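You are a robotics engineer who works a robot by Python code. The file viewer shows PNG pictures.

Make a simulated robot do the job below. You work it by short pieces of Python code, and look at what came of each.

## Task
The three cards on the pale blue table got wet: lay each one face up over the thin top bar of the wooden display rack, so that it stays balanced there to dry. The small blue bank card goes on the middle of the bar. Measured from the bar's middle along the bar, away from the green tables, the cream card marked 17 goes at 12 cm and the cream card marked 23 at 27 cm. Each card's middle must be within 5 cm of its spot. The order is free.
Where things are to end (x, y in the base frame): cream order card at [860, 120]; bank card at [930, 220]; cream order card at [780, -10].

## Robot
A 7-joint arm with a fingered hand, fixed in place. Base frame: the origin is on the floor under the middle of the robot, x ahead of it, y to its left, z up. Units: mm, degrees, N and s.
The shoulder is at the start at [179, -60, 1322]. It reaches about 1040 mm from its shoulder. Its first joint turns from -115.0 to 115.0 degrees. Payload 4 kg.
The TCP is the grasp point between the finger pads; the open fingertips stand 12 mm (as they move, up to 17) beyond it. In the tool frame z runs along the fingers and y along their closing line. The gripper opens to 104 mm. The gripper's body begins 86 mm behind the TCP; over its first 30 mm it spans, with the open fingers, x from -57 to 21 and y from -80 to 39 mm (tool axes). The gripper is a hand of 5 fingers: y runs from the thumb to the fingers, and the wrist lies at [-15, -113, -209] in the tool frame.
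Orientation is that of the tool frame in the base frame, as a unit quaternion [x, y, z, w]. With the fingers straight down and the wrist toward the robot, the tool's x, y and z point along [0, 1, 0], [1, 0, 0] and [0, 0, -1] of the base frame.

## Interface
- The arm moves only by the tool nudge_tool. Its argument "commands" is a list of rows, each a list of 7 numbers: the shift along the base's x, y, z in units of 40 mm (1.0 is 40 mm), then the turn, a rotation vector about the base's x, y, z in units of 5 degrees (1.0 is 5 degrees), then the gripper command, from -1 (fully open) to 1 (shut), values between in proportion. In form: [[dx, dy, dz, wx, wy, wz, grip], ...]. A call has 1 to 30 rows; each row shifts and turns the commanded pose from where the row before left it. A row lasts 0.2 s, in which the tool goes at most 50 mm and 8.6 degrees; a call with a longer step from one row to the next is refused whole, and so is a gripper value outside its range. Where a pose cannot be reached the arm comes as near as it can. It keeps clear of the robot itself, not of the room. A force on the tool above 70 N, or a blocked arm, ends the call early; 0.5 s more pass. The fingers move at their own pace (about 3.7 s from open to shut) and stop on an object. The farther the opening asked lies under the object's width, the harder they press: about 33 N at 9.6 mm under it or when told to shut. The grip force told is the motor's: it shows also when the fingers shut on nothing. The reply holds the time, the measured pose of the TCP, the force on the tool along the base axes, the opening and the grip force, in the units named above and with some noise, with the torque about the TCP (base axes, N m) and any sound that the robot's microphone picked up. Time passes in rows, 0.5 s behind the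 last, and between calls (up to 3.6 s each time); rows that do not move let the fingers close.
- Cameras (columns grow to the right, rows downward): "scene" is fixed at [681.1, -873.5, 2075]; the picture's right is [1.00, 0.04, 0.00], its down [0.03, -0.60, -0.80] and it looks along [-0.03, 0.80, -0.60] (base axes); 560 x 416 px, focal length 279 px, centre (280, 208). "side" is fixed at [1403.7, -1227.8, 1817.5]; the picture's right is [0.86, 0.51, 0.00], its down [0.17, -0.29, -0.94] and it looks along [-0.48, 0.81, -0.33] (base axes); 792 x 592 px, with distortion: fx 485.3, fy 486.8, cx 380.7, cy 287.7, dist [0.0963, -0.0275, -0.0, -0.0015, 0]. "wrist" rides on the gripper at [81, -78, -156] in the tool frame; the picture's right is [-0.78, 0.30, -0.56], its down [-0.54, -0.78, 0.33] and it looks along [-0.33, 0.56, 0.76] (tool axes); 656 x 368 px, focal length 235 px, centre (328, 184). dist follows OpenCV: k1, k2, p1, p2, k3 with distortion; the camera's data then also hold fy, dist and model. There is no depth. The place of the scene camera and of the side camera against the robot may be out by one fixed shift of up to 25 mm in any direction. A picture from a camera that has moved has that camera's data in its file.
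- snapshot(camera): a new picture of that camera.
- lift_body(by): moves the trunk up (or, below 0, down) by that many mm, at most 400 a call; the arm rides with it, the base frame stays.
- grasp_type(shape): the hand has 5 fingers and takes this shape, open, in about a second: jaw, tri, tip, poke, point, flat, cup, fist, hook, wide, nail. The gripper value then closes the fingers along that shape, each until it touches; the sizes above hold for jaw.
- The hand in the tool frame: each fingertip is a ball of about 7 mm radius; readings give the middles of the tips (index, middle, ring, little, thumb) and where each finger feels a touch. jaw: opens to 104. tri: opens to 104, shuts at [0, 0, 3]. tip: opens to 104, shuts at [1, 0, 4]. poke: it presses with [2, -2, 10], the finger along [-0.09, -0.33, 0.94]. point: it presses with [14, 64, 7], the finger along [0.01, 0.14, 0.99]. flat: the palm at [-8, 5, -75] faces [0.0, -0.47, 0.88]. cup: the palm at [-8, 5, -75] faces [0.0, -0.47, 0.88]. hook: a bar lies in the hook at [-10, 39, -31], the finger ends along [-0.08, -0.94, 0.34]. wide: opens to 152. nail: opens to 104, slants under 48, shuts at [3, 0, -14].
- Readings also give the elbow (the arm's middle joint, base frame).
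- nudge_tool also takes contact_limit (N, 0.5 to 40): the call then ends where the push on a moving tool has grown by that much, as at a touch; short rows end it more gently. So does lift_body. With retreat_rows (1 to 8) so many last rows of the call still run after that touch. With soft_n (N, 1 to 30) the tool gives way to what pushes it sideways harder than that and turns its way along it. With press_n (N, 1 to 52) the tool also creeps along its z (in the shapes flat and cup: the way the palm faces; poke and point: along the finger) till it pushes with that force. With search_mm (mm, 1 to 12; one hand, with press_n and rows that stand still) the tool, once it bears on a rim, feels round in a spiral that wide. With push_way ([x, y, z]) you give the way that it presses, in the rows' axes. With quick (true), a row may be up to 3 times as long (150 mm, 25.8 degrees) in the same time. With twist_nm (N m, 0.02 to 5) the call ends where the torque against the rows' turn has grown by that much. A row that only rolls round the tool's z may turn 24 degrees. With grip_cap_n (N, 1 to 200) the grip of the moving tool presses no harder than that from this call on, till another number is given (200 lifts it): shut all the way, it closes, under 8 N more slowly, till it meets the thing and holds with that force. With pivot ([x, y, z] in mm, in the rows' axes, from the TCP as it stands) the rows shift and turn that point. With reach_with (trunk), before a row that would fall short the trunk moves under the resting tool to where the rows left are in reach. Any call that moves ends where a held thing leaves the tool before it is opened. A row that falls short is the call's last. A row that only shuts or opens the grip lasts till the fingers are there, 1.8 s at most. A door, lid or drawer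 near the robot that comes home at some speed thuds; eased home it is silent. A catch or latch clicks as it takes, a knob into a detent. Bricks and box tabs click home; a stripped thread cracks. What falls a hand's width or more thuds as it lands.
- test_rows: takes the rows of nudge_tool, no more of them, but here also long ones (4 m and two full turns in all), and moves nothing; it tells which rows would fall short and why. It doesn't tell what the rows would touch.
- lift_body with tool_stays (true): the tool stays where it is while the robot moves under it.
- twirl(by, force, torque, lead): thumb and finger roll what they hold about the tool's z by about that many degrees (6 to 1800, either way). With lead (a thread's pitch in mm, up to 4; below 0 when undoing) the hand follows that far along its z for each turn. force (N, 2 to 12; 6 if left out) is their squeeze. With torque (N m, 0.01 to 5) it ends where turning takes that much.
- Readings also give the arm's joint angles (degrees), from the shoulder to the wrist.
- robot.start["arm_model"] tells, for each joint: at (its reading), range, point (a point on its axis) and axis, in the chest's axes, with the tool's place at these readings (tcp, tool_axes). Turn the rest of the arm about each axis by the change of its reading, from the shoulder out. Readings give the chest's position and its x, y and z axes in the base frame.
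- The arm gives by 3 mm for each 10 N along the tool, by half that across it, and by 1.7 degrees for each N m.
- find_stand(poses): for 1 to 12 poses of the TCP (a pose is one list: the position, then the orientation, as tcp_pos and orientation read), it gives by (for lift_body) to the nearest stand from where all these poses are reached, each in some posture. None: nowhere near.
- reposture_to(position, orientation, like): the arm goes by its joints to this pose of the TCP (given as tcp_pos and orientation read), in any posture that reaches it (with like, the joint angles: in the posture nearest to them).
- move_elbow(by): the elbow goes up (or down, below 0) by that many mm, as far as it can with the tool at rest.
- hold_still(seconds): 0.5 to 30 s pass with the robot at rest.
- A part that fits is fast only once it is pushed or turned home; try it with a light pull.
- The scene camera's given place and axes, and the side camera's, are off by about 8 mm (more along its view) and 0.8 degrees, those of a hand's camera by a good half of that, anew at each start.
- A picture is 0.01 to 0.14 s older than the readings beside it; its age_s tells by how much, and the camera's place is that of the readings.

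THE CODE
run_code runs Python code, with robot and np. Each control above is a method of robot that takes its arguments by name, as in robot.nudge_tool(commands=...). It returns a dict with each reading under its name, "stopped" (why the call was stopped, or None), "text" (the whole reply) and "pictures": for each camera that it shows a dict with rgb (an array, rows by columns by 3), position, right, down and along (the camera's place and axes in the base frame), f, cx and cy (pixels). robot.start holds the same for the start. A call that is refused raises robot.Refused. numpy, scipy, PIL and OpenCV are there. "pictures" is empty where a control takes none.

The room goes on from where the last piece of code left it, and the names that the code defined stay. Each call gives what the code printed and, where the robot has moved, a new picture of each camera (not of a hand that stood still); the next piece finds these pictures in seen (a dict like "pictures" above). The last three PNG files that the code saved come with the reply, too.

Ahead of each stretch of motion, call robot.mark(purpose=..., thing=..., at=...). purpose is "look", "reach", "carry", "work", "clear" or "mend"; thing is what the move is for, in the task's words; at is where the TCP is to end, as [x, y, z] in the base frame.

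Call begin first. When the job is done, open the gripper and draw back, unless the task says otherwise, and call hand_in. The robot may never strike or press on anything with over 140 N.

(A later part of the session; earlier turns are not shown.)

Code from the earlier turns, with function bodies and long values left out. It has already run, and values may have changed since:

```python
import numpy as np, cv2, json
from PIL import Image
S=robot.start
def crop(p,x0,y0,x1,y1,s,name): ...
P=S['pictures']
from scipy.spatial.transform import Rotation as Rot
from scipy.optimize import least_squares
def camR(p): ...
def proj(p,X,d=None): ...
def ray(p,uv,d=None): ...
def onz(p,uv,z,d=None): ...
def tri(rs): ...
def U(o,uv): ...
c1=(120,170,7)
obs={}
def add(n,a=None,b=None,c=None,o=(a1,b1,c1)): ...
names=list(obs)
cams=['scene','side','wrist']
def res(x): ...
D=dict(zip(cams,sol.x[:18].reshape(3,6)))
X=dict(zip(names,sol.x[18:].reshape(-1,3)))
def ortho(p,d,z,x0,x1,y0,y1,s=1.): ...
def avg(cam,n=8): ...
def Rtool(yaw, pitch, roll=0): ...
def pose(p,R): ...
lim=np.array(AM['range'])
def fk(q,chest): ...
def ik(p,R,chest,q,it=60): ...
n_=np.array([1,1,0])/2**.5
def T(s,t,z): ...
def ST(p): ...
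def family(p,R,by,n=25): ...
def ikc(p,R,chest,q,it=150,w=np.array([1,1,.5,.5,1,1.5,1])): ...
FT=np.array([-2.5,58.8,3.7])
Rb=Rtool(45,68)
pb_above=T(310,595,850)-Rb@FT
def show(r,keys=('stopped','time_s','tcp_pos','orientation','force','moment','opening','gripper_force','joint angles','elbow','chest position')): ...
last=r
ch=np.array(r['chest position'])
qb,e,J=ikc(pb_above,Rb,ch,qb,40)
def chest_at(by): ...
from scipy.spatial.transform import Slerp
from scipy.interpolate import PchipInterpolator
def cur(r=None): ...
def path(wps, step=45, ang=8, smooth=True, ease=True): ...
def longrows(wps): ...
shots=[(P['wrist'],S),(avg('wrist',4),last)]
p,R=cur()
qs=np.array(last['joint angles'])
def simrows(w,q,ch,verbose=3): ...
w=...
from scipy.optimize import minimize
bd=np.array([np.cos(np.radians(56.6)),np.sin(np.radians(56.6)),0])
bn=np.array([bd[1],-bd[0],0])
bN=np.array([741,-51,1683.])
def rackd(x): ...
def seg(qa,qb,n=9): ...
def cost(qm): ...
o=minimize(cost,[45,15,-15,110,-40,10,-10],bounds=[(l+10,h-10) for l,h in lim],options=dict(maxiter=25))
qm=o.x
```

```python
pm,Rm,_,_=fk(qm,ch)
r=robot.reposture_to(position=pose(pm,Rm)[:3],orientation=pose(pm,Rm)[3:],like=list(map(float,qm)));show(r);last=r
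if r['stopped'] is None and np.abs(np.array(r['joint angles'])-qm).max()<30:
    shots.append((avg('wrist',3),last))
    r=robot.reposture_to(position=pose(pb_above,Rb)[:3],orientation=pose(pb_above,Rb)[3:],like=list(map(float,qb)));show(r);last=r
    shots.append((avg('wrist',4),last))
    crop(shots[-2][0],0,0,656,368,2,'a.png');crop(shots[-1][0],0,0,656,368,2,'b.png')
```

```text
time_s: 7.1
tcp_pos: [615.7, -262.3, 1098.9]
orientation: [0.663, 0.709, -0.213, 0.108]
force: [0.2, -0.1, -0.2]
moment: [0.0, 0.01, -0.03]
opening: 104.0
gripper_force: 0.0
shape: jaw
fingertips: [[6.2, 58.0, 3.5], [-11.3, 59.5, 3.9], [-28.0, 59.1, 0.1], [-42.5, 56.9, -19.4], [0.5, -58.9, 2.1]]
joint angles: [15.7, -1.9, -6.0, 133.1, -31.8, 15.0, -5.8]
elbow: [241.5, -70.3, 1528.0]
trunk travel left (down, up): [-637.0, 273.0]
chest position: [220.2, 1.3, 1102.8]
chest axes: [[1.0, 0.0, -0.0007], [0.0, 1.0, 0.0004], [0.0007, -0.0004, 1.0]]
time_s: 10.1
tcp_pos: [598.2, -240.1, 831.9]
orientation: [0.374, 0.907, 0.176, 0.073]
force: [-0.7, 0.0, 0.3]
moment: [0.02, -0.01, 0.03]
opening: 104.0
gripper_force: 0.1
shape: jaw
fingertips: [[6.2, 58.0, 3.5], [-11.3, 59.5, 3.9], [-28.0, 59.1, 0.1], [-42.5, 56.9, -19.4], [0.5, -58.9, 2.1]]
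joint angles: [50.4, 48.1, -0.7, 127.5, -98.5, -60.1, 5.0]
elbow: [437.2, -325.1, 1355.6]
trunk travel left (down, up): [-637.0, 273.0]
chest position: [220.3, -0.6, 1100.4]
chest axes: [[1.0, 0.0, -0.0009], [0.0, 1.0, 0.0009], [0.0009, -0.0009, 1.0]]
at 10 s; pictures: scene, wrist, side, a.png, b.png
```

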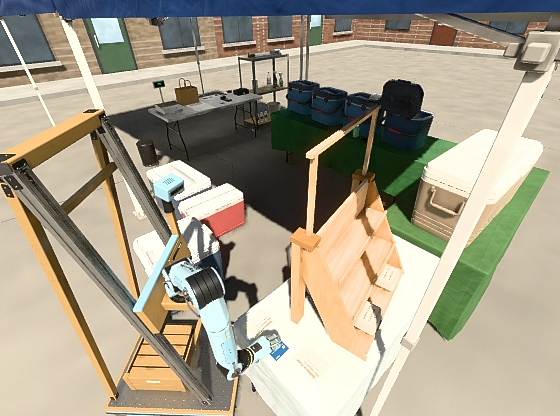

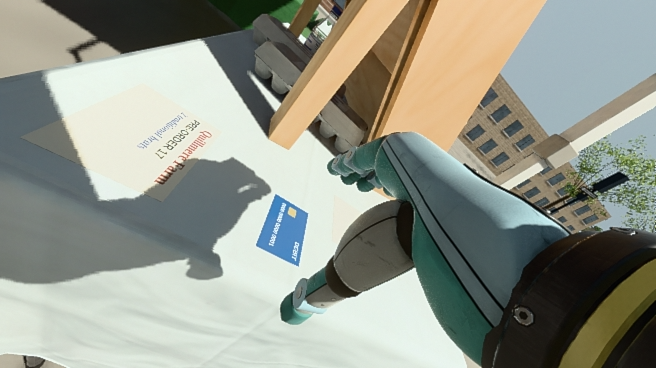

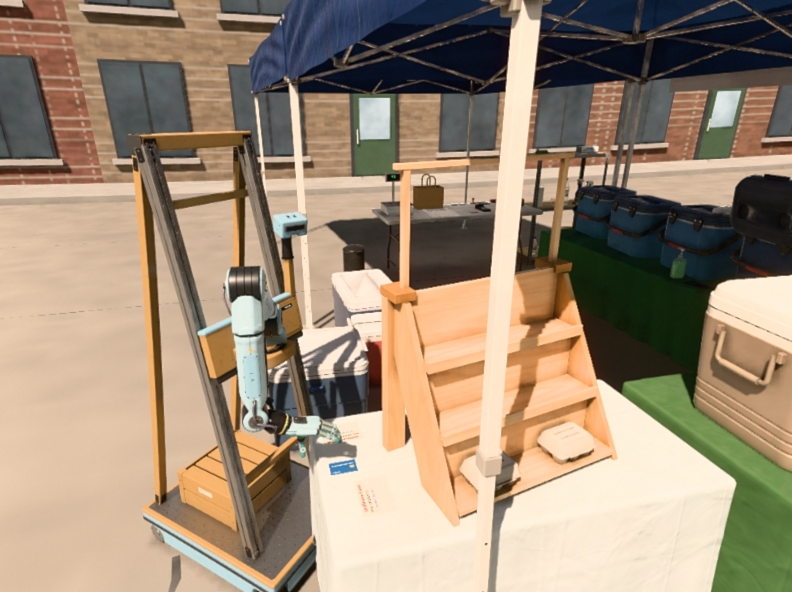

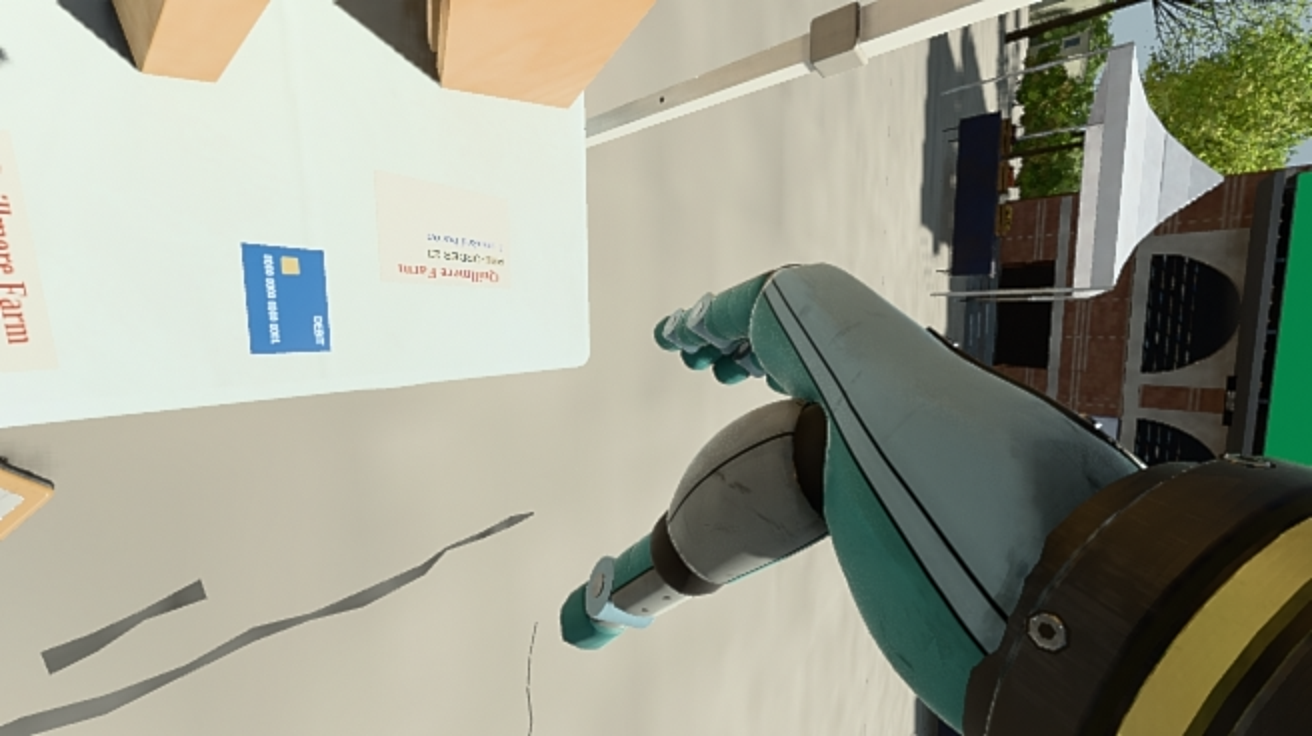

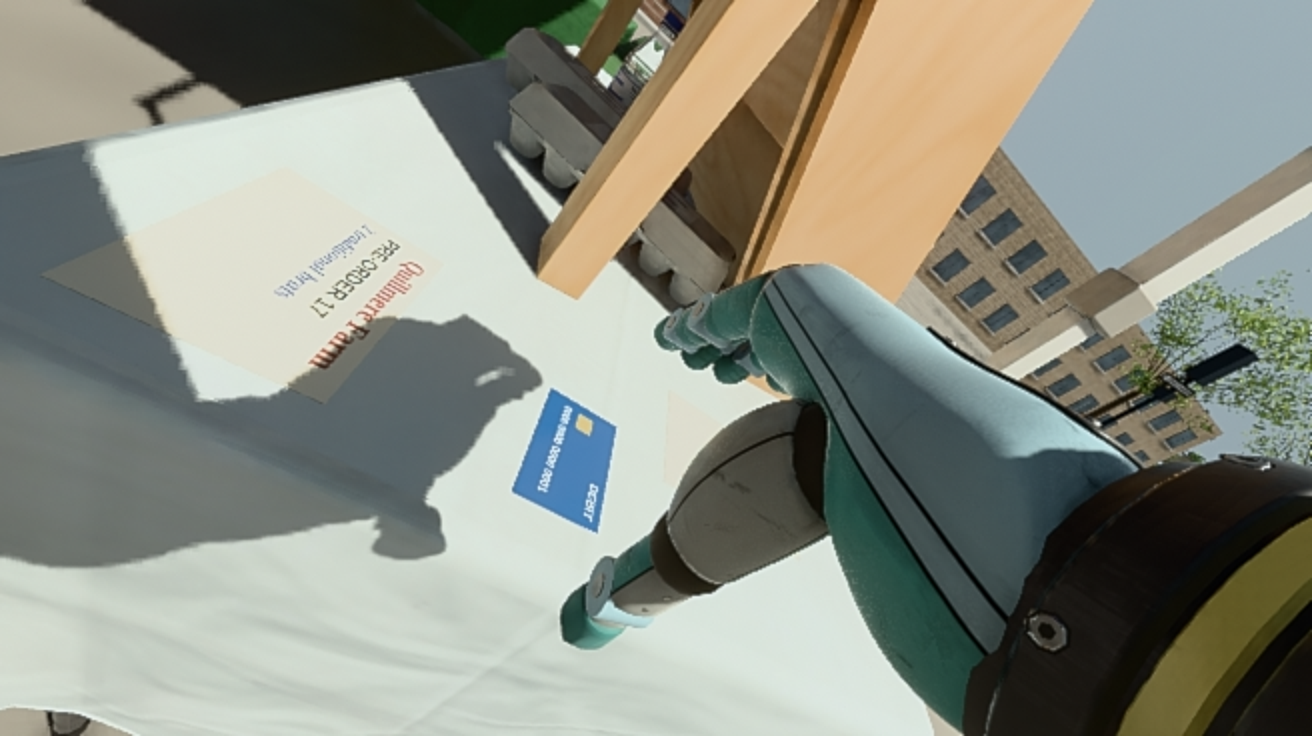

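```python
V={'scene':P['scene'],'side':P['side'],'wrist':P['wrist'],'w1':shots[1][0],'w2':shots[2][0],'w3':shots[3][0]}
def addv(v,o,d):
    for n,uv in d.items(): obs.setdefault(n,{})[v]=U(o,uv)
addv('w1',c1,dict(bA=(608,316),bB=(705,291),bC=(743,427),bD=(646,456),lA=(158,328),lB=(385,275),lC=(463,520),lD=(235,593),rA=(743,152),rB=(960,112),rC=(1005,253),rD=(790,307),p1=(477,158),p2=(545,133)))
addv('w2',(0,0,2),dict(bA=(241,242),bB=(324,250),bC=(331,351),bD=(250,354),lC=(56,369),rA=(374,170),rB=(506,196),rC=(510,288),rD=(381,280),p1=(140,72),p2=(217,82),f1=(441,87)))
addv('w3',(0,0,2),dict(bA=(552,388),bB=(617,427),bC=(598,533),bD=(512,490),lA=(283,165),lB=(441,262),lC=(326,404),lD=(42,275),rA=(669,390),p1=(537,277),p2=(577,299)))
flat=[k+c for k in 'blr' for c in 'ABCD']+['p1','p2','f1']
tipobs=[('w3',shots[3][1],np.array([6.2,58,3.5]),(335.3,166.7)),('w3',shots[3][1],np.array([.5,-58.9,2.1]),(293,311))]
extra=[]
def ci(v): return 0 if v.startswith('scene') else 1 if v.startswith('side') else 2
def BA():
    global D,X,names,DV
    names=[n for n in obs if len(obs[n])>1];wv=[v for v in V if ci(v)==2]
    x0=np.concatenate([X[n] if n in X else tri([ray(V[v],uv,D[cams[ci(v)]]) for v,uv in obs[n].items()]) for n in names])
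    m=18+6*len(wv)
    def res(x):
        Dd=x[:18].reshape(3,6);E=dict(zip(wv,x[18:m].reshape(-1,6)));Xx=dict(zip(names,x[m:].reshape(-1,3)));r=[]
        for v in V:
            ns=[n for n in names if v in obs[n]]
            if ns: r+=list(((proj(V[v],np.array([Xx[n] for n in ns]),Dd[ci(v)]+E.get(v,0))-np.array([obs[n][v] for n in ns]))/0.5).ravel())
        for j,(st,sr) in enumerate([(14,.6),(14,.6),(3,.35)]): r+=list(Dd[j,:3]/st)+list(Dd[j,3:]/sr)
        for v in wv: r+=list(E[v][:3]/.4)+list(E[v][3:]/.06)
        z=np.array([Xx[n][2] for n in flat]); r+=list((z-z.mean())/0.4)
        for v,rd,tp,uv in tipobs:
            p,R=cur(rd);r+=list((proj(V[v],p+R@tp,Dd[2])[0]-uv)/2)
        for f in extra: r+=list(np.atleast_1d(f(Xx)))
        return np.array(r)
    sol=least_squares(res,np.r_[np.concatenate([D[c] for c in cams]),np.zeros(6*len(wv)),x0],loss='soft_l1')
    D=dict(zip(cams,sol.x[:18].reshape(3,6)));X=dict(zip(names,sol.x[m:].reshape(-1,3)))
    print({k:np.round(v,2).tolist() for k,v in D.items()},sol.cost)
BA()
for n in names: print(n,X[n],ST(X[n]))
for k in 'blr':
    q=np.array([X[k+c] for c in 'ABCD']);print(k,ST(q.mean(0)),[ (round(float(np.linalg.norm(q[i]-q[i-1])),1), round(float(np.degrees(np.arctan2(*(q[i]-q[i-1])[1::-1]))),1)) for i in range(4)])
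ZT=np.mean([X[n][2] for n in flat])
for uv in [(0,426),(300,394),(570,367)]: print('edge',ST(onz(V['w2'],U((0,0,2),uv),ZT-3,D['wrist'])))
p,R=cur();print(proj(V['w3'],p+np.array(last['fingertips'])@R.T,D['wrist'])*2)
def orthoT(p,d,z,s0,s1,t0,t1,k=2.,name='a.png',gain=1,Tf=None):
    ts=np.arange(t0,t1,1/k);ss=np.arange(s1,s0,-1/k);gt,gs=np.meshgrid(ts,ss)
    W=(Tf or T)(gs.reshape(-1,1),gt.reshape(-1,1),z)
    uv=proj(p,W,d)-.5
    im=cv2.remap(np.array(p['rgb']).astype('f'),uv[:,0].reshape(gt.shape).astype('f'),uv[:,1].reshape(gt.shape).astype('f'),cv2.INTER_CUBIC)
    if gain!=1: im=(im-np.median(im,axis=(0,1)))*gain+150
    im=np.clip(im,0,255).astype(np.uint8)
    for s in range(int(np.ceil(s0/20))*20,int(s1),20):
        y=int(round((s1-s)*k));cv2.line(im,(0,y),(12,y),(255,0,0),1);cv2.putText(im,str(s),(14,y+4),0,.4,(255,0,0))
    for t in range(int(np.ceil(t0/20))*20,int(t1),20):
        x=int(round((t-t0)*k));cv2.line(im,(x,0),(x,12),(255,0,0),1);cv2.putText(im,str(t),(x-12,24),0,.4,(255,0,0))
    Image.fromarray(im).save(name)
orthoT(V['w3'],D['wrist'],ZT,180,430,330,700,3,'a.png')
```

```text
{'scene': [9.04, 13.02, 17.66, 0.76, 0.17, 0.85], 'side': [2.64, 3.77, -7.13, -0.66, -0.11, 0.04], 'wrist': [4.25, 0.19, 6.18, 0.03, 0.06, 0.43]} 44.02607878893079
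bA [ 662.5 -147.7  740.7] [364.  572.9 740.7]
bB [ 700.3 -185.4  740.7] [364.1 626.3 740.7]
bC [ 640.1 -245.6  740.9] [279.  626.2 740.9]
bD [ 602.1 -207.3  740.7] [279.2 572.3 740.7]
lA [553.3  27.6 740.7] [410.8 371.7 740.7]
lB [626.  -40.6 740.8] [413.9 471.3 740.8]
lC [ 533.7 -144.1  740.7] [275.5 479.3 740.7]
lD [460.5 -77.  740.7] [271.2 380.1 740.7]
rA [ 785.5 -162.   740.7] [440.9 670.  740.7]
rB [ 886.3 -259.5  740.6] [443.2 810.2 740.6]
rC [ 815.  -331.   740.7] [342.3 810.4 740.7]
rD [ 716.2 -231.8  740.8] [342.5 670.3 740.8]
p1 [706.4 -41.9 740.7] [469.9 529.1 740.7]
p2 [738.8 -63.1 740.8] [477.8 567.1 740.8]
f1 [ 901.3 -141.7  740.7] [537.1 737.6 740.7]
k1 [ 697.3  -42.6 1316.4] [ 462.9  523.2 1316.4]
k2 [ 779.5  -93.3 1314.6] [ 485.2  617.2 1314.6]
k3 [ 735.1   15.3 1321. ] [ 530.6  509.  1321. ]
k4 [ 816.4  -38.5 1317.3] [ 550.1  604.5 1317.3]
barN1 [ 741.   -49.9 1676.9] [ 488.7  559.3 1676.9]
barN2 [ 758.4  -63.4 1677.7] [ 491.4  581.1 1677.7]
barF2 [1110.   468.8 1678.5] [1116.4  453.4 1678.5]
kf [1149.7  465.4 1323.3] [1142.   483.9 1323.3]
b [321.6 599.4 740.8] [(84.8, 44.6), (53.5, -44.9), (85.1, -135.1), (53.9, 134.8)]
l [342.9 425.6 740.7] [(139.8, 48.4), (99.7, -43.2), (138.7, -131.7), (99.3, 137.5)]
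r [392.2 740.2 740.7] [(98.4, 45.2), (140.2, -44.1), (100.9, -134.9), (140.0, 134.9)]
edge [243.1 454.9 737.7]
edge [243.7 602.1 737.7]
edge [242.7 899.2 737.7]
[[670.4 339.8]
 [699.2 357.9]
 [730.  374.4]
 [781.  380.8]
 [588.2 617.4]]
at 10 s; pictures: a.png
```

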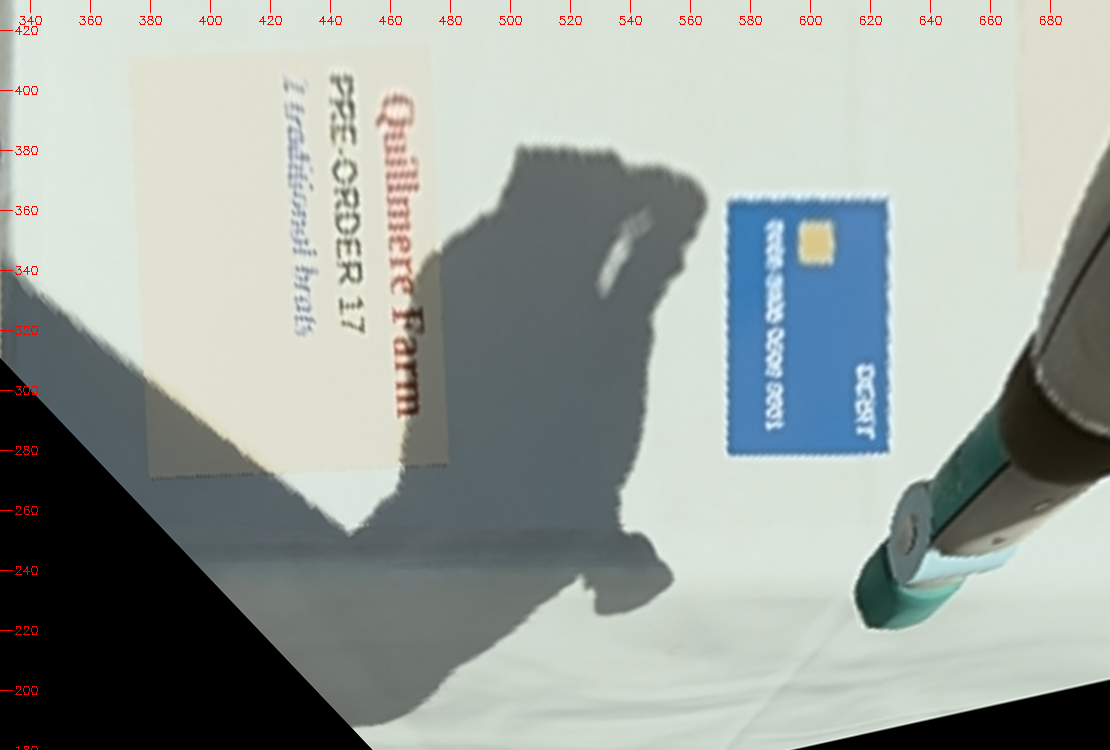

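```python
G=-1
def go(wps,step=45,ang=8,smooth=True,ease=True,test=True,quiet=False,tail=0,**kw):
    global last,G
    p,R=cur();rows=path([(p,R,G)]+wps,step,ang,smooth,ease)+[[0]*6+[wps[-1][2]]]*tail
    for i in range(0,len(rows),30):
        if test:
            t=robot.test_rows(commands=rows[i:i+30])['text']
            if not t.startswith('every row'): raise RuntimeError(t)
        last=robot.nudge_tool(commands=rows[i:i+30],**kw);G=rows[i:i+30][-1][6]
        if last['stopped']: break
    if not quiet: print(len(rows),'rows');brief()
    return last
def tips(r=None):
    r=r or last;p,R=cur(r);return p+np.array(r['fingertips'])@R.T
def brief(r=None):
    r=r or last
    print('\n'.join(l for l in r['text'].split('\n') if not l.startswith(('chest axes','trunk','shape'))));print('stopped',r['stopped'])
    print('tipsST',[ST(x).round(1).tolist() for x in tips(r)])
robot.mark(purpose='reach',thing='small blue bank card',at=list(map(float,T(323,599.5,749)-Rb@FT)))
go([(T(323,599.5,763)-Rb@FT,Rb,-1)],step=30)
go([(T(323,599.5,744)-Rb@FT,Rb,-1)],step=2,ease=False,contact_limit=2)
```

```text
3 rows
time_s: 11.2
tcp_pos: [611.1, -233.3, 743.8]
orientation: [0.378, 0.906, 0.178, 0.072]
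force: [-0.8, -1.3, -0.1]
moment: [0.0, 0.0, 0.0]
opening: 104.0
gripper_force: 0.2
fingertips: [[6.2, 58.0, 3.5], [-11.3, 59.5, 3.9], [-28.0, 59.1, 0.1], [-42.5, 56.9, -19.4], [0.5, -58.9, 2.1]]
joint angles: [49.7, 60.9, 0.6, 121.6, -92.7, -58.4, -2.7]
elbow: [472.5, -358.5, 1270.9]
joints allow a turn about the tool's z of: [360.0, -240.0]
chest position: [220.3, -0.6, 1100.4]
stopped None
tipsST [[322.2, 591.2, 762.4], [323.7, 608.7, 762.6], [321.8, 625.4, 765.9], [312.4, 639.9, 783.0], [213.4, 596.2, 719.7]]
10 rows
time_s: 13.9
tcp_pos: [610.9, -232.1, 728.0]
orientation: [0.377, 0.906, 0.175, 0.075]
force: [-0.3, -0.7, 0.6]
moment: [0.05, -0.03, 0.01]
opening: 104.0
gripper_force: 0.1
fingertips: [[5.3, 58.6, 2.8], [-11.3, 59.5, 3.9], [-28.0, 59.1, 0.1], [-42.5, 56.9, -19.4], [0.5, -58.9, 2.1]]
touch: [-, [-10.6, 57.3, 9.7], -, -, -]
joint angles: [49.6, 62.9, 0.7, 120.6, -91.7, -58.1, -4.4]
elbow: [475.6, -360.8, 1257.9]
joints allow a turn about the tool's z of: [360.0, -240.0]
chest position: [220.3, -0.6, 1100.4]
stopped in row 10: the force on the tool changed by as much as was asked; the commanded pose now lies on the row's line, as far along as the tool got
stopped stopped in row 10: the force on the tool changed by as much as was asked; the commanded pose now lies on the row's line, as far along as the tool got
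tipsST [[323.3, 590.9, 747.3], [324.4, 607.5, 746.7], [322.6, 624.2, 750.1], [313.2, 638.6, 767.4], [214.0, 595.5, 704.0]]
at 14 s; pictures: scene, wrist, side
```

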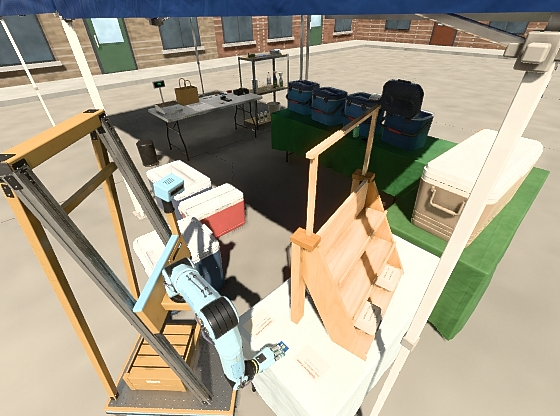

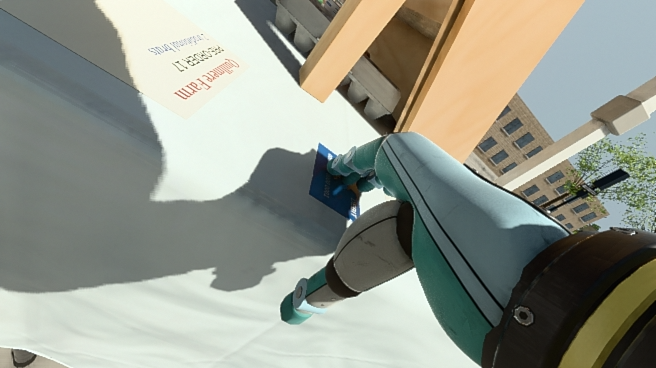

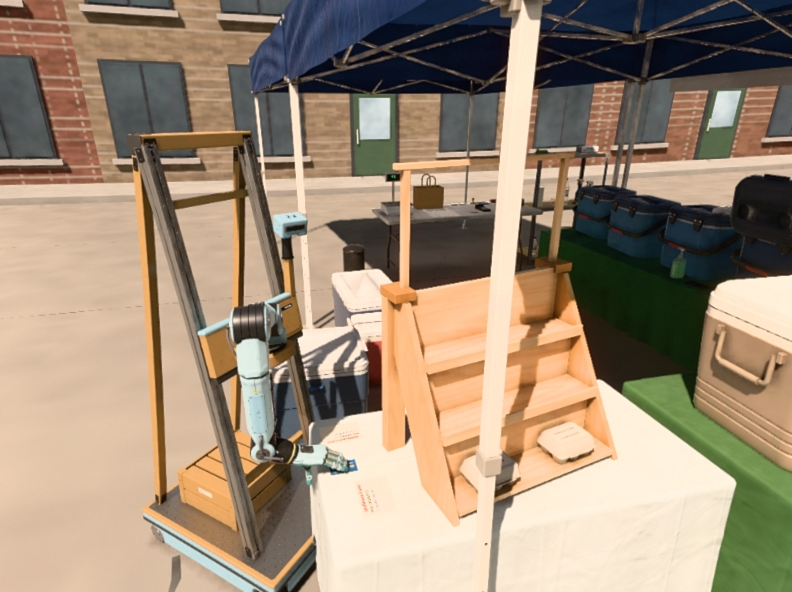

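```python
p,R=cur()
robot.mark(purpose='work',thing='small blue bank card',at=list(map(float,p-60*n_)))
go([(p-60*n_,R,-1)],step=8,press_n=3,push_way=[0,0,-1])
w=avg('wrist',3);orthoT(w,D['wrist'],740.7,180,380,500,700,4,'a.png')
sd=avg('side',3);orthoT(sd,D['side'],740.7,180,380,500,700,4,'b.png')
```

```text
8 rows
time_s: 16.1
tcp_pos: [568.9, -275.5, 728.9]
orientation: [0.377, 0.906, 0.176, 0.075]
force: [0.4, 0.0, 3.9]
moment: [0.14, -0.15, 0.01]
opening: 101.3
gripper_force: 0.0
fingertips: [[6.4, 58.3, 1.5], [-11.1, 60.3, 3.9], [-28.0, 59.1, 0.1], [-42.5, 56.9, -19.4], [0.5, -58.9, 2.1]]
touch: [[5.1, 56.1, 8.3], [-10.5, 60.7, 11.4], -, -, -]
joint angles: [53.9, 63.4, -3.6, 119.1, -98.5, -61.9, -3.6]
elbow: [451.5, -381.5, 1255.7]
joints allow a turn about the tool's z of: [170.0, -240.0]
chest position: [220.2, -0.7, 1100.5]
stopped None
tipsST [[262.1, 590.8, 749.4], [264.8, 608.3, 748.0], [262.2, 625.2, 751.1], [252.7, 639.6, 768.4], [153.7, 596.4, 704.8]]
at 16 s; pictures: scene, wrist, side, a.png, b.png
```

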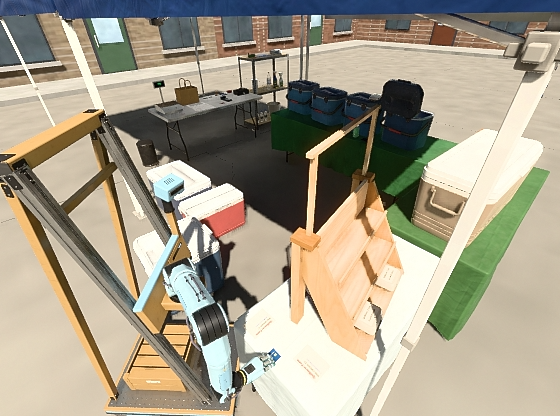

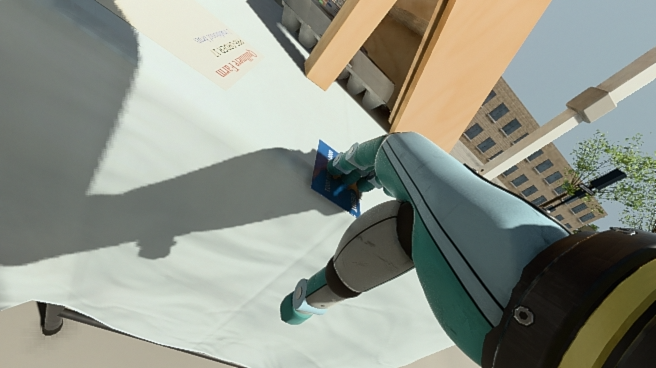

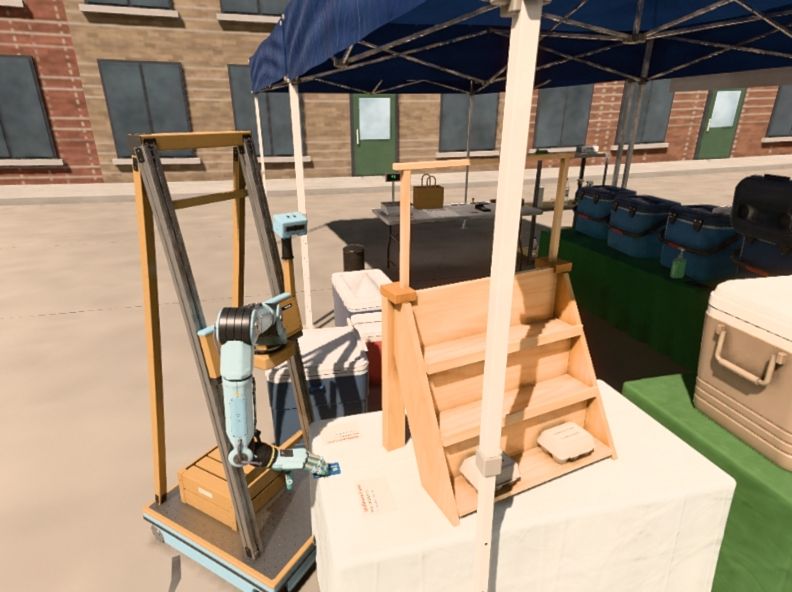

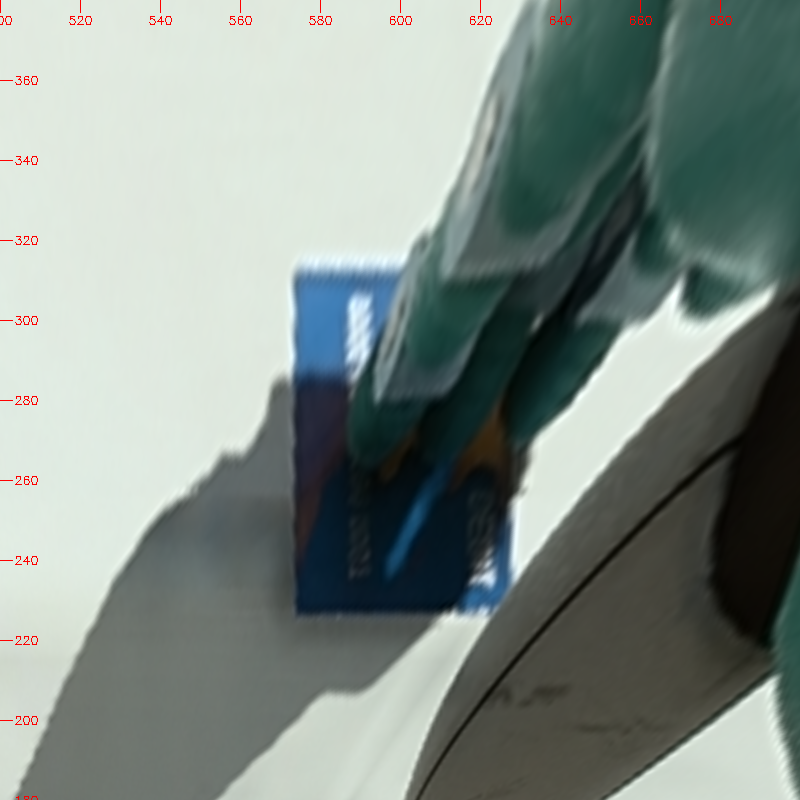

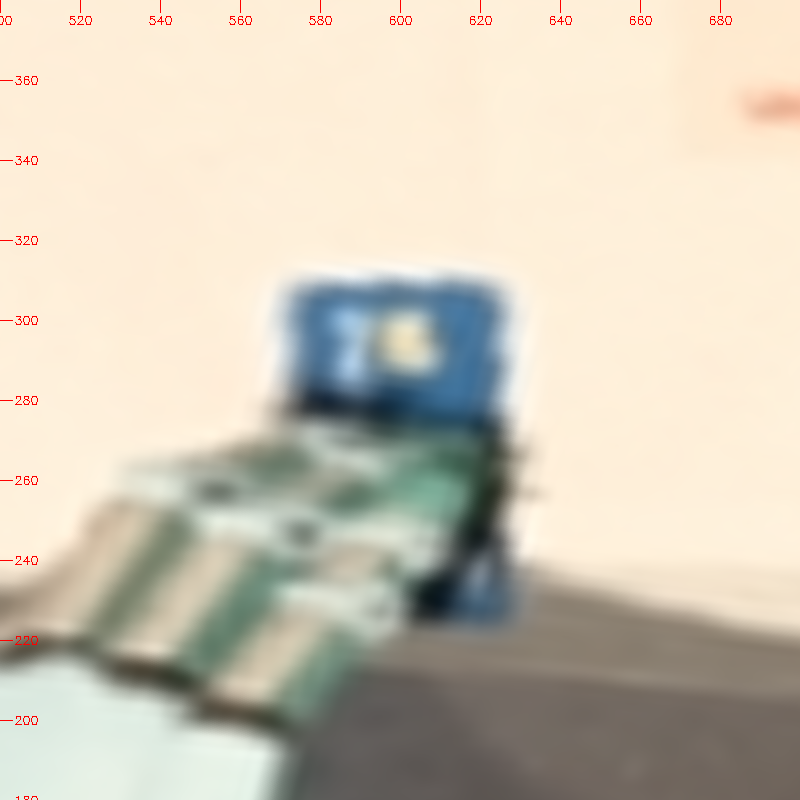

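```python
p,R=cur()
robot.mark(purpose='work',thing='small blue bank card',at=list(map(float,p-8*n_)))
go([(p-8*n_,R,-1)],step=4,press_n=3,push_way=[0,0,-1])
w=avg('wrist',3);orthoT(w,D['wrist'],740.9,180,380,500,700,4,'a.png')
sd=avg('side',3);orthoT(sd,D['side'],740.9,180,380,500,700,4,'b.png')
print([ST(onz(V['w2'],U((0,0,2),uv),ZT-3,D['wrist'])) for uv in [(585,120),(588,330)]],[ST(onz(V['w3'],U((0,0,2),uv),ZT-2,D['wrist'])) for uv in [(0,156),(400,78)]])
```

```text
3 rows
time_s: 17.4
tcp_pos: [562.3, -280.9, 728.1]
orientation: [0.377, 0.906, 0.177, 0.076]
force: [0.1, -0.2, 3.8]
moment: [0.15, -0.15, 0.01]
opening: 101.0
gripper_force: 0.1
fingertips: [[5.8, 57.9, 3.2], [-11.1, 58.6, 3.6], [-28.0, 59.1, 0.1], [-42.5, 56.9, -19.4], [0.5, -58.9, 2.1]]
touch: [-, [-9.6, 60.5, 10.8], -, -, -]
joint angles: [54.5, 63.4, -4.2, 118.8, -99.5, -62.5, -3.5]
elbow: [447.4, -387.5, 1256.1]
joints allow a turn about the tool's z of: [170.0, -230.0]
chest position: [220.2, -0.6, 1100.5]
stopped None
tipsST [[253.8, 590.6, 747.0], [254.5, 607.5, 747.0], [253.6, 624.4, 750.5], [244.2, 638.7, 767.7], [145.2, 595.6, 703.9]]
[array([568.4, 935.3, 737.7]), array([291.3, 933.3, 737.7])] [array([312.8, 327.9, 738.7]), array([634.1, 328.6, 738.7])]
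at 17 s; pictures: scene, wrist, side, a.png, b.png
```

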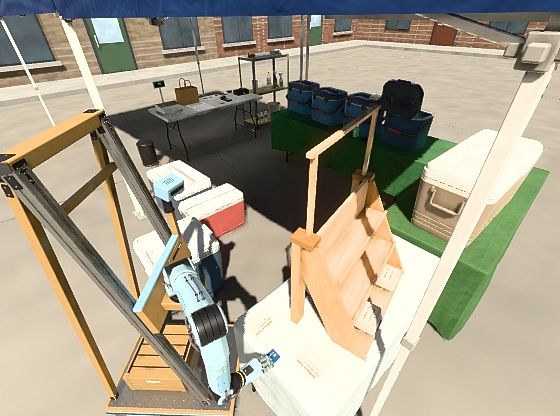

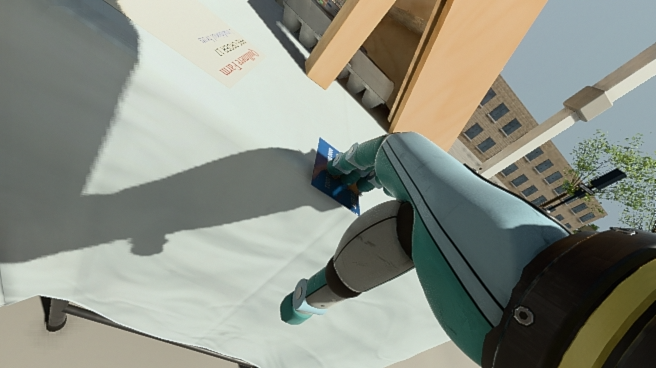

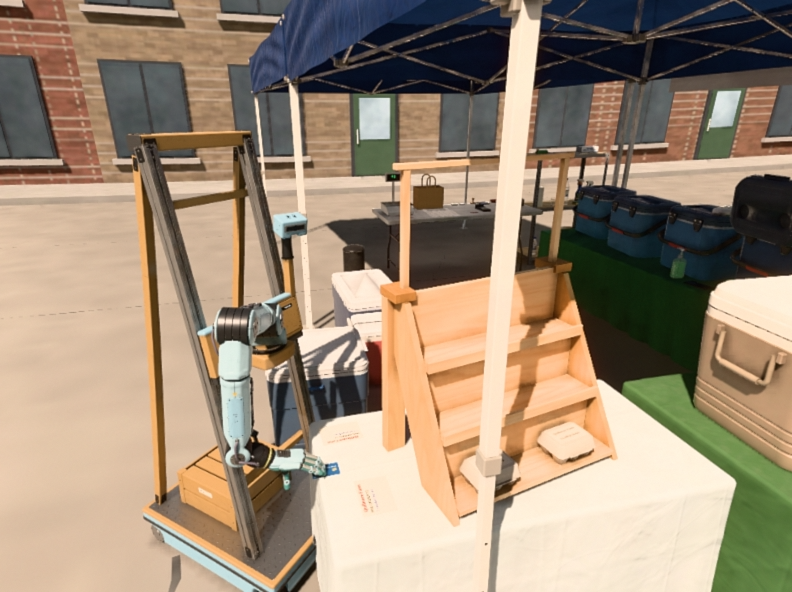

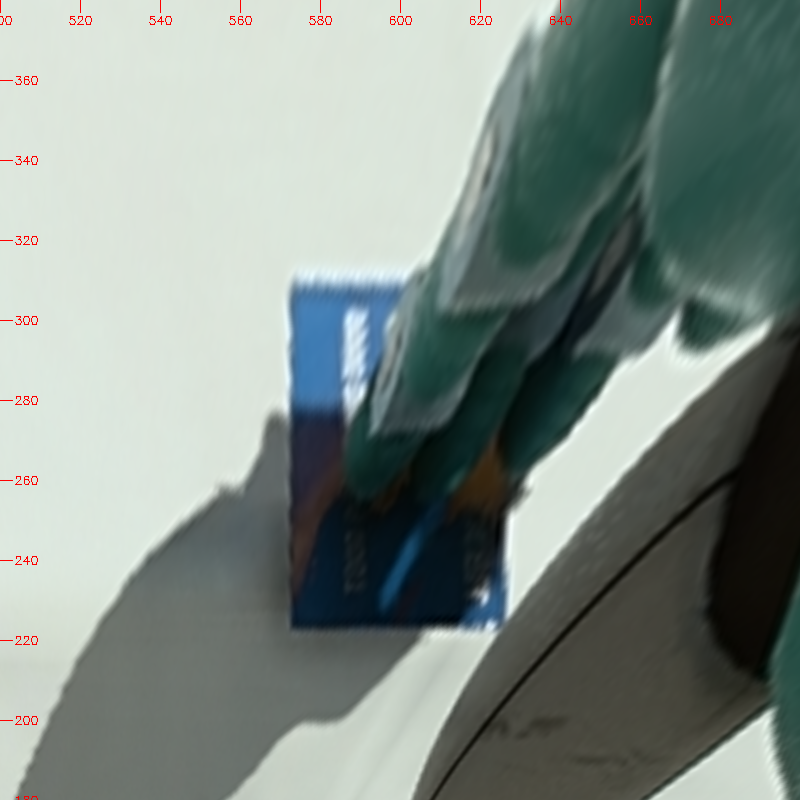

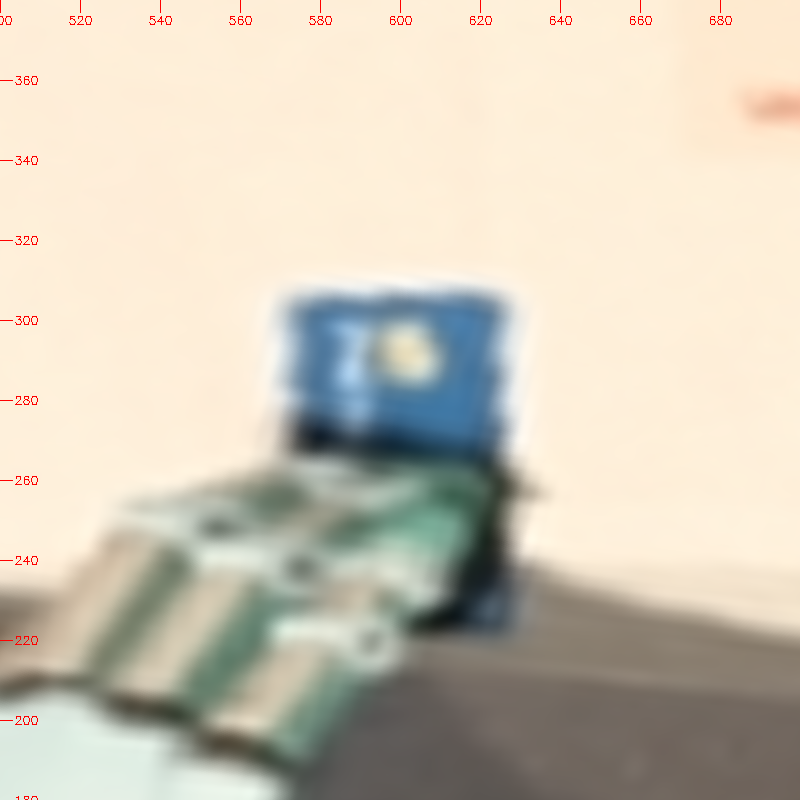

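```python
def gv(o): return 1-2*o/104.
def swing(s0,s1,t0,t1,th0,yaw=45,yaw0=45,o1=24,n=6,rows=14):
    w=[]
    R=Rtool(yaw0,th0);w.append((T(s0,t0,760)-R@FT,R,-1,1.2))
    for f in np.linspace(1/n,1,n):
        o=104+(o1-104)*f;R=Rtool(yaw0+(yaw-yaw0)*f,th0*(1-f));ft=np.array([-2.5,o/2+7,5])
        z=760+(741+o1/2+7-760)*f+10*np.sin(np.pi*f)
        w.append((T(s0+(s1-s0)*f,t0+(t1-t0)*f,z)-R@ft,R,gv(o),rows/n))
    return w
R45=Rtool(45,0)
robot.mark(purpose='reach',thing='small blue bank card',at=list(map(float,T(230,599,741))))
go(swing(254,226,599.3,601,68))
w=avg('wrist',3);crop(w,220,130,420,300,5,'a.png')
sd=avg('side',3);crop(sd,270,430,370,510,10,'b.png')
sc=avg('scene',3);orthoT(sc,D['scene'],740.9,160,360,500,700,4,'c.png')
```

```text
16 rows
time_s: 22.3
tcp_pos: [580.6, -266.0, 740.6]
orientation: [0.269, 0.656, 0.652, 0.268]
force: [0.2, 0.3, -0.7]
moment: [-0.02, 0.01, -0.01]
opening: 24.3
gripper_force: 0.1
fingertips: [[5.6, 19.3, 3.4], [-11.3, 18.7, 3.7], [-26.8, 20.3, 0.1], [-41.7, 22.6, -12.4], [0.8, -19.7, 3.1]]
joint angles: [79.9, 101.7, 22.1, 86.5, -125.3, -103.9, 6.5]
elbow: [306.2, -459.7, 979.8]
joints allow a turn about the tool's z of: [180.0, -190.0]
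chest position: [219.9, -0.8, 1102.1]
stopped None
tipsST [[225.9, 593.0, 759.9], [226.3, 609.9, 759.3], [222.8, 625.4, 760.9], [210.4, 640.4, 763.3], [225.4, 597.8, 720.9]]
at 22 s; pictures: scene, wrist, side, a.png, b.png, c.png
```

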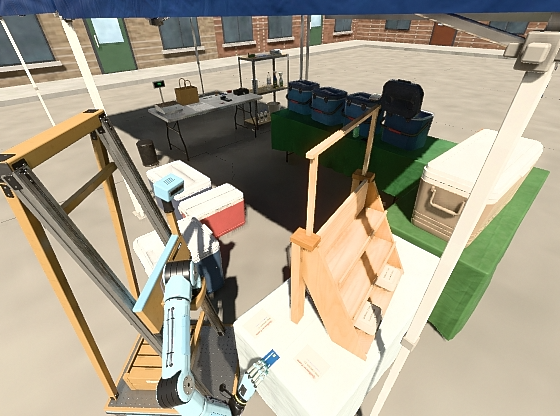

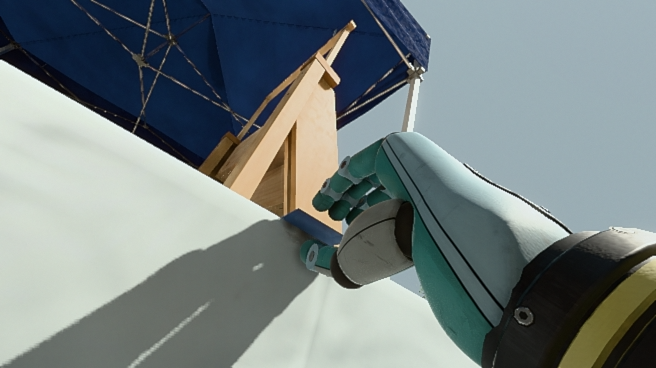

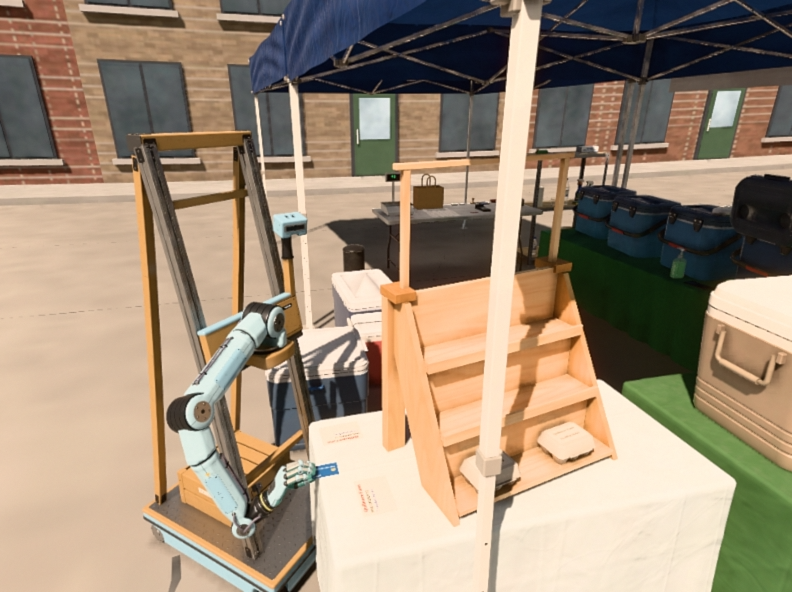

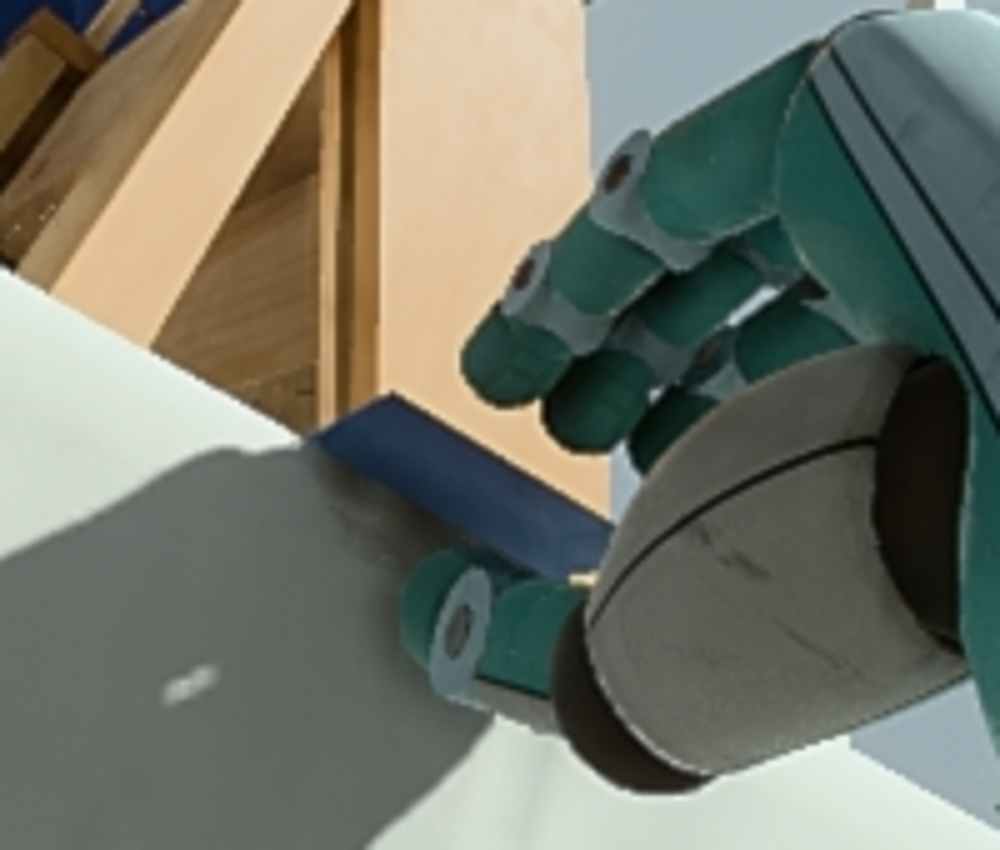

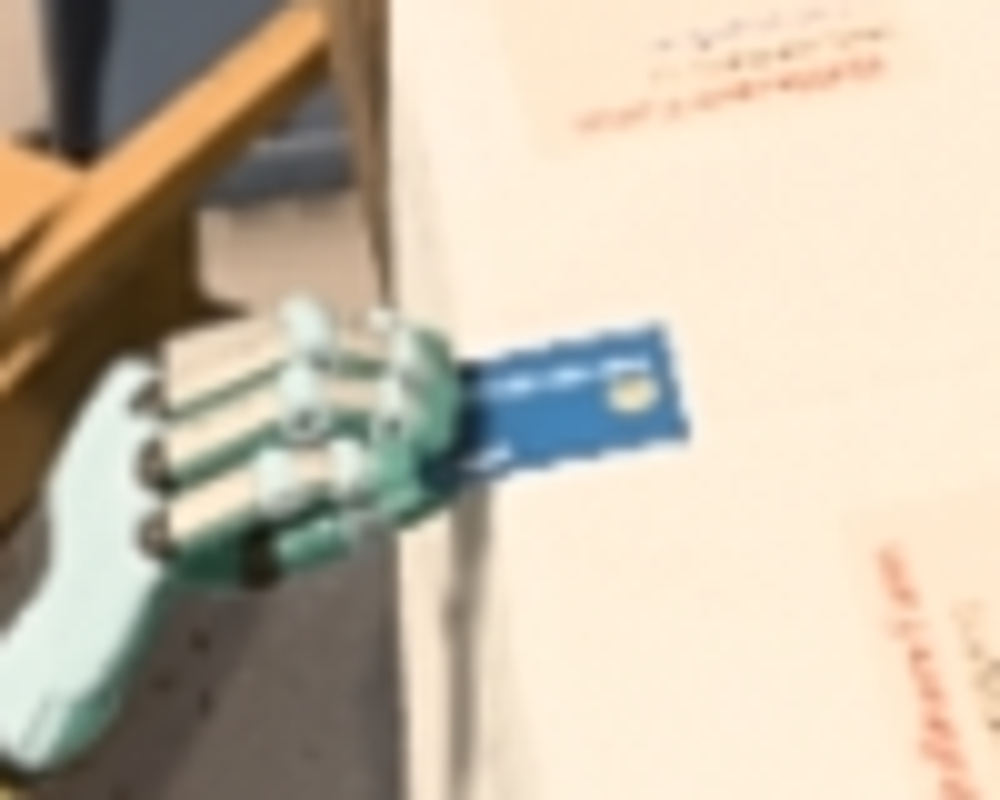

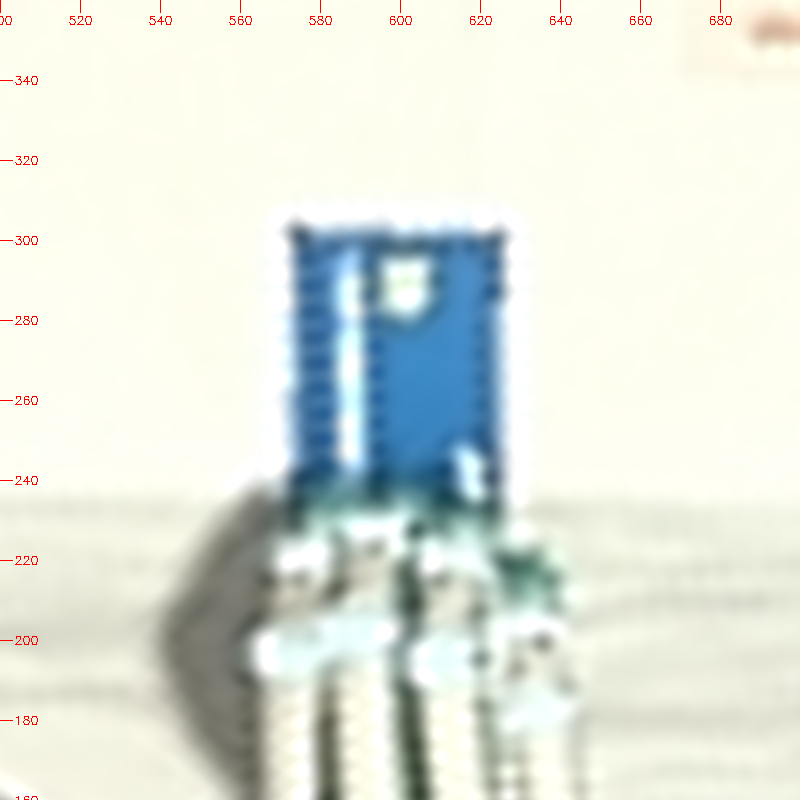

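```python
o=(220,130,5)
for z in (739.5,740.4,741.5):
    print(z,[ST(onz(w,U(o,uv),z,D['wrist'])) for uv in [(392,392),(612,522),(308,439)]])
print((proj(w,tips(),D['wrist'])-[220,130])*5)
V['w4']=w;rd4=last
crop(w,190,0,390,200,5,'a.png')
print({n:((proj(w,X[n],D['wrist'])-[190,0])*5)[0] for n in ('k1','k2','barN1','barN2','barF2')})
```

```text
739.5 [array([210.8, 570.4, 739.5]), array([210.3, 610.5, 739.5]), array([240.4, 570.4, 739.5])]
740.4 [array([212.6, 571. , 740.4]), array([212.1, 611.6, 740.4]), array([242.5, 571. , 740.4])]
741.5 [array([214.9, 571.8, 741.5]), array([214.3, 612.9, 741.5]), array([245.2, 571.7, 741.5])]
[[507.6 379.4]
 [583.6 432.1]
 [666.7 462.6]
 [781.3 476.9]
 [453.9 613. ]]
{'k1': array([643.1, 254.2]), 'k2': array([747. , 395.7]), 'barN1': array([813.7,  91.8]), 'barN2': array([833., 116.]), 'barF2': array([397.2, 502.2])}
at 22 s; pictures: a.png
```

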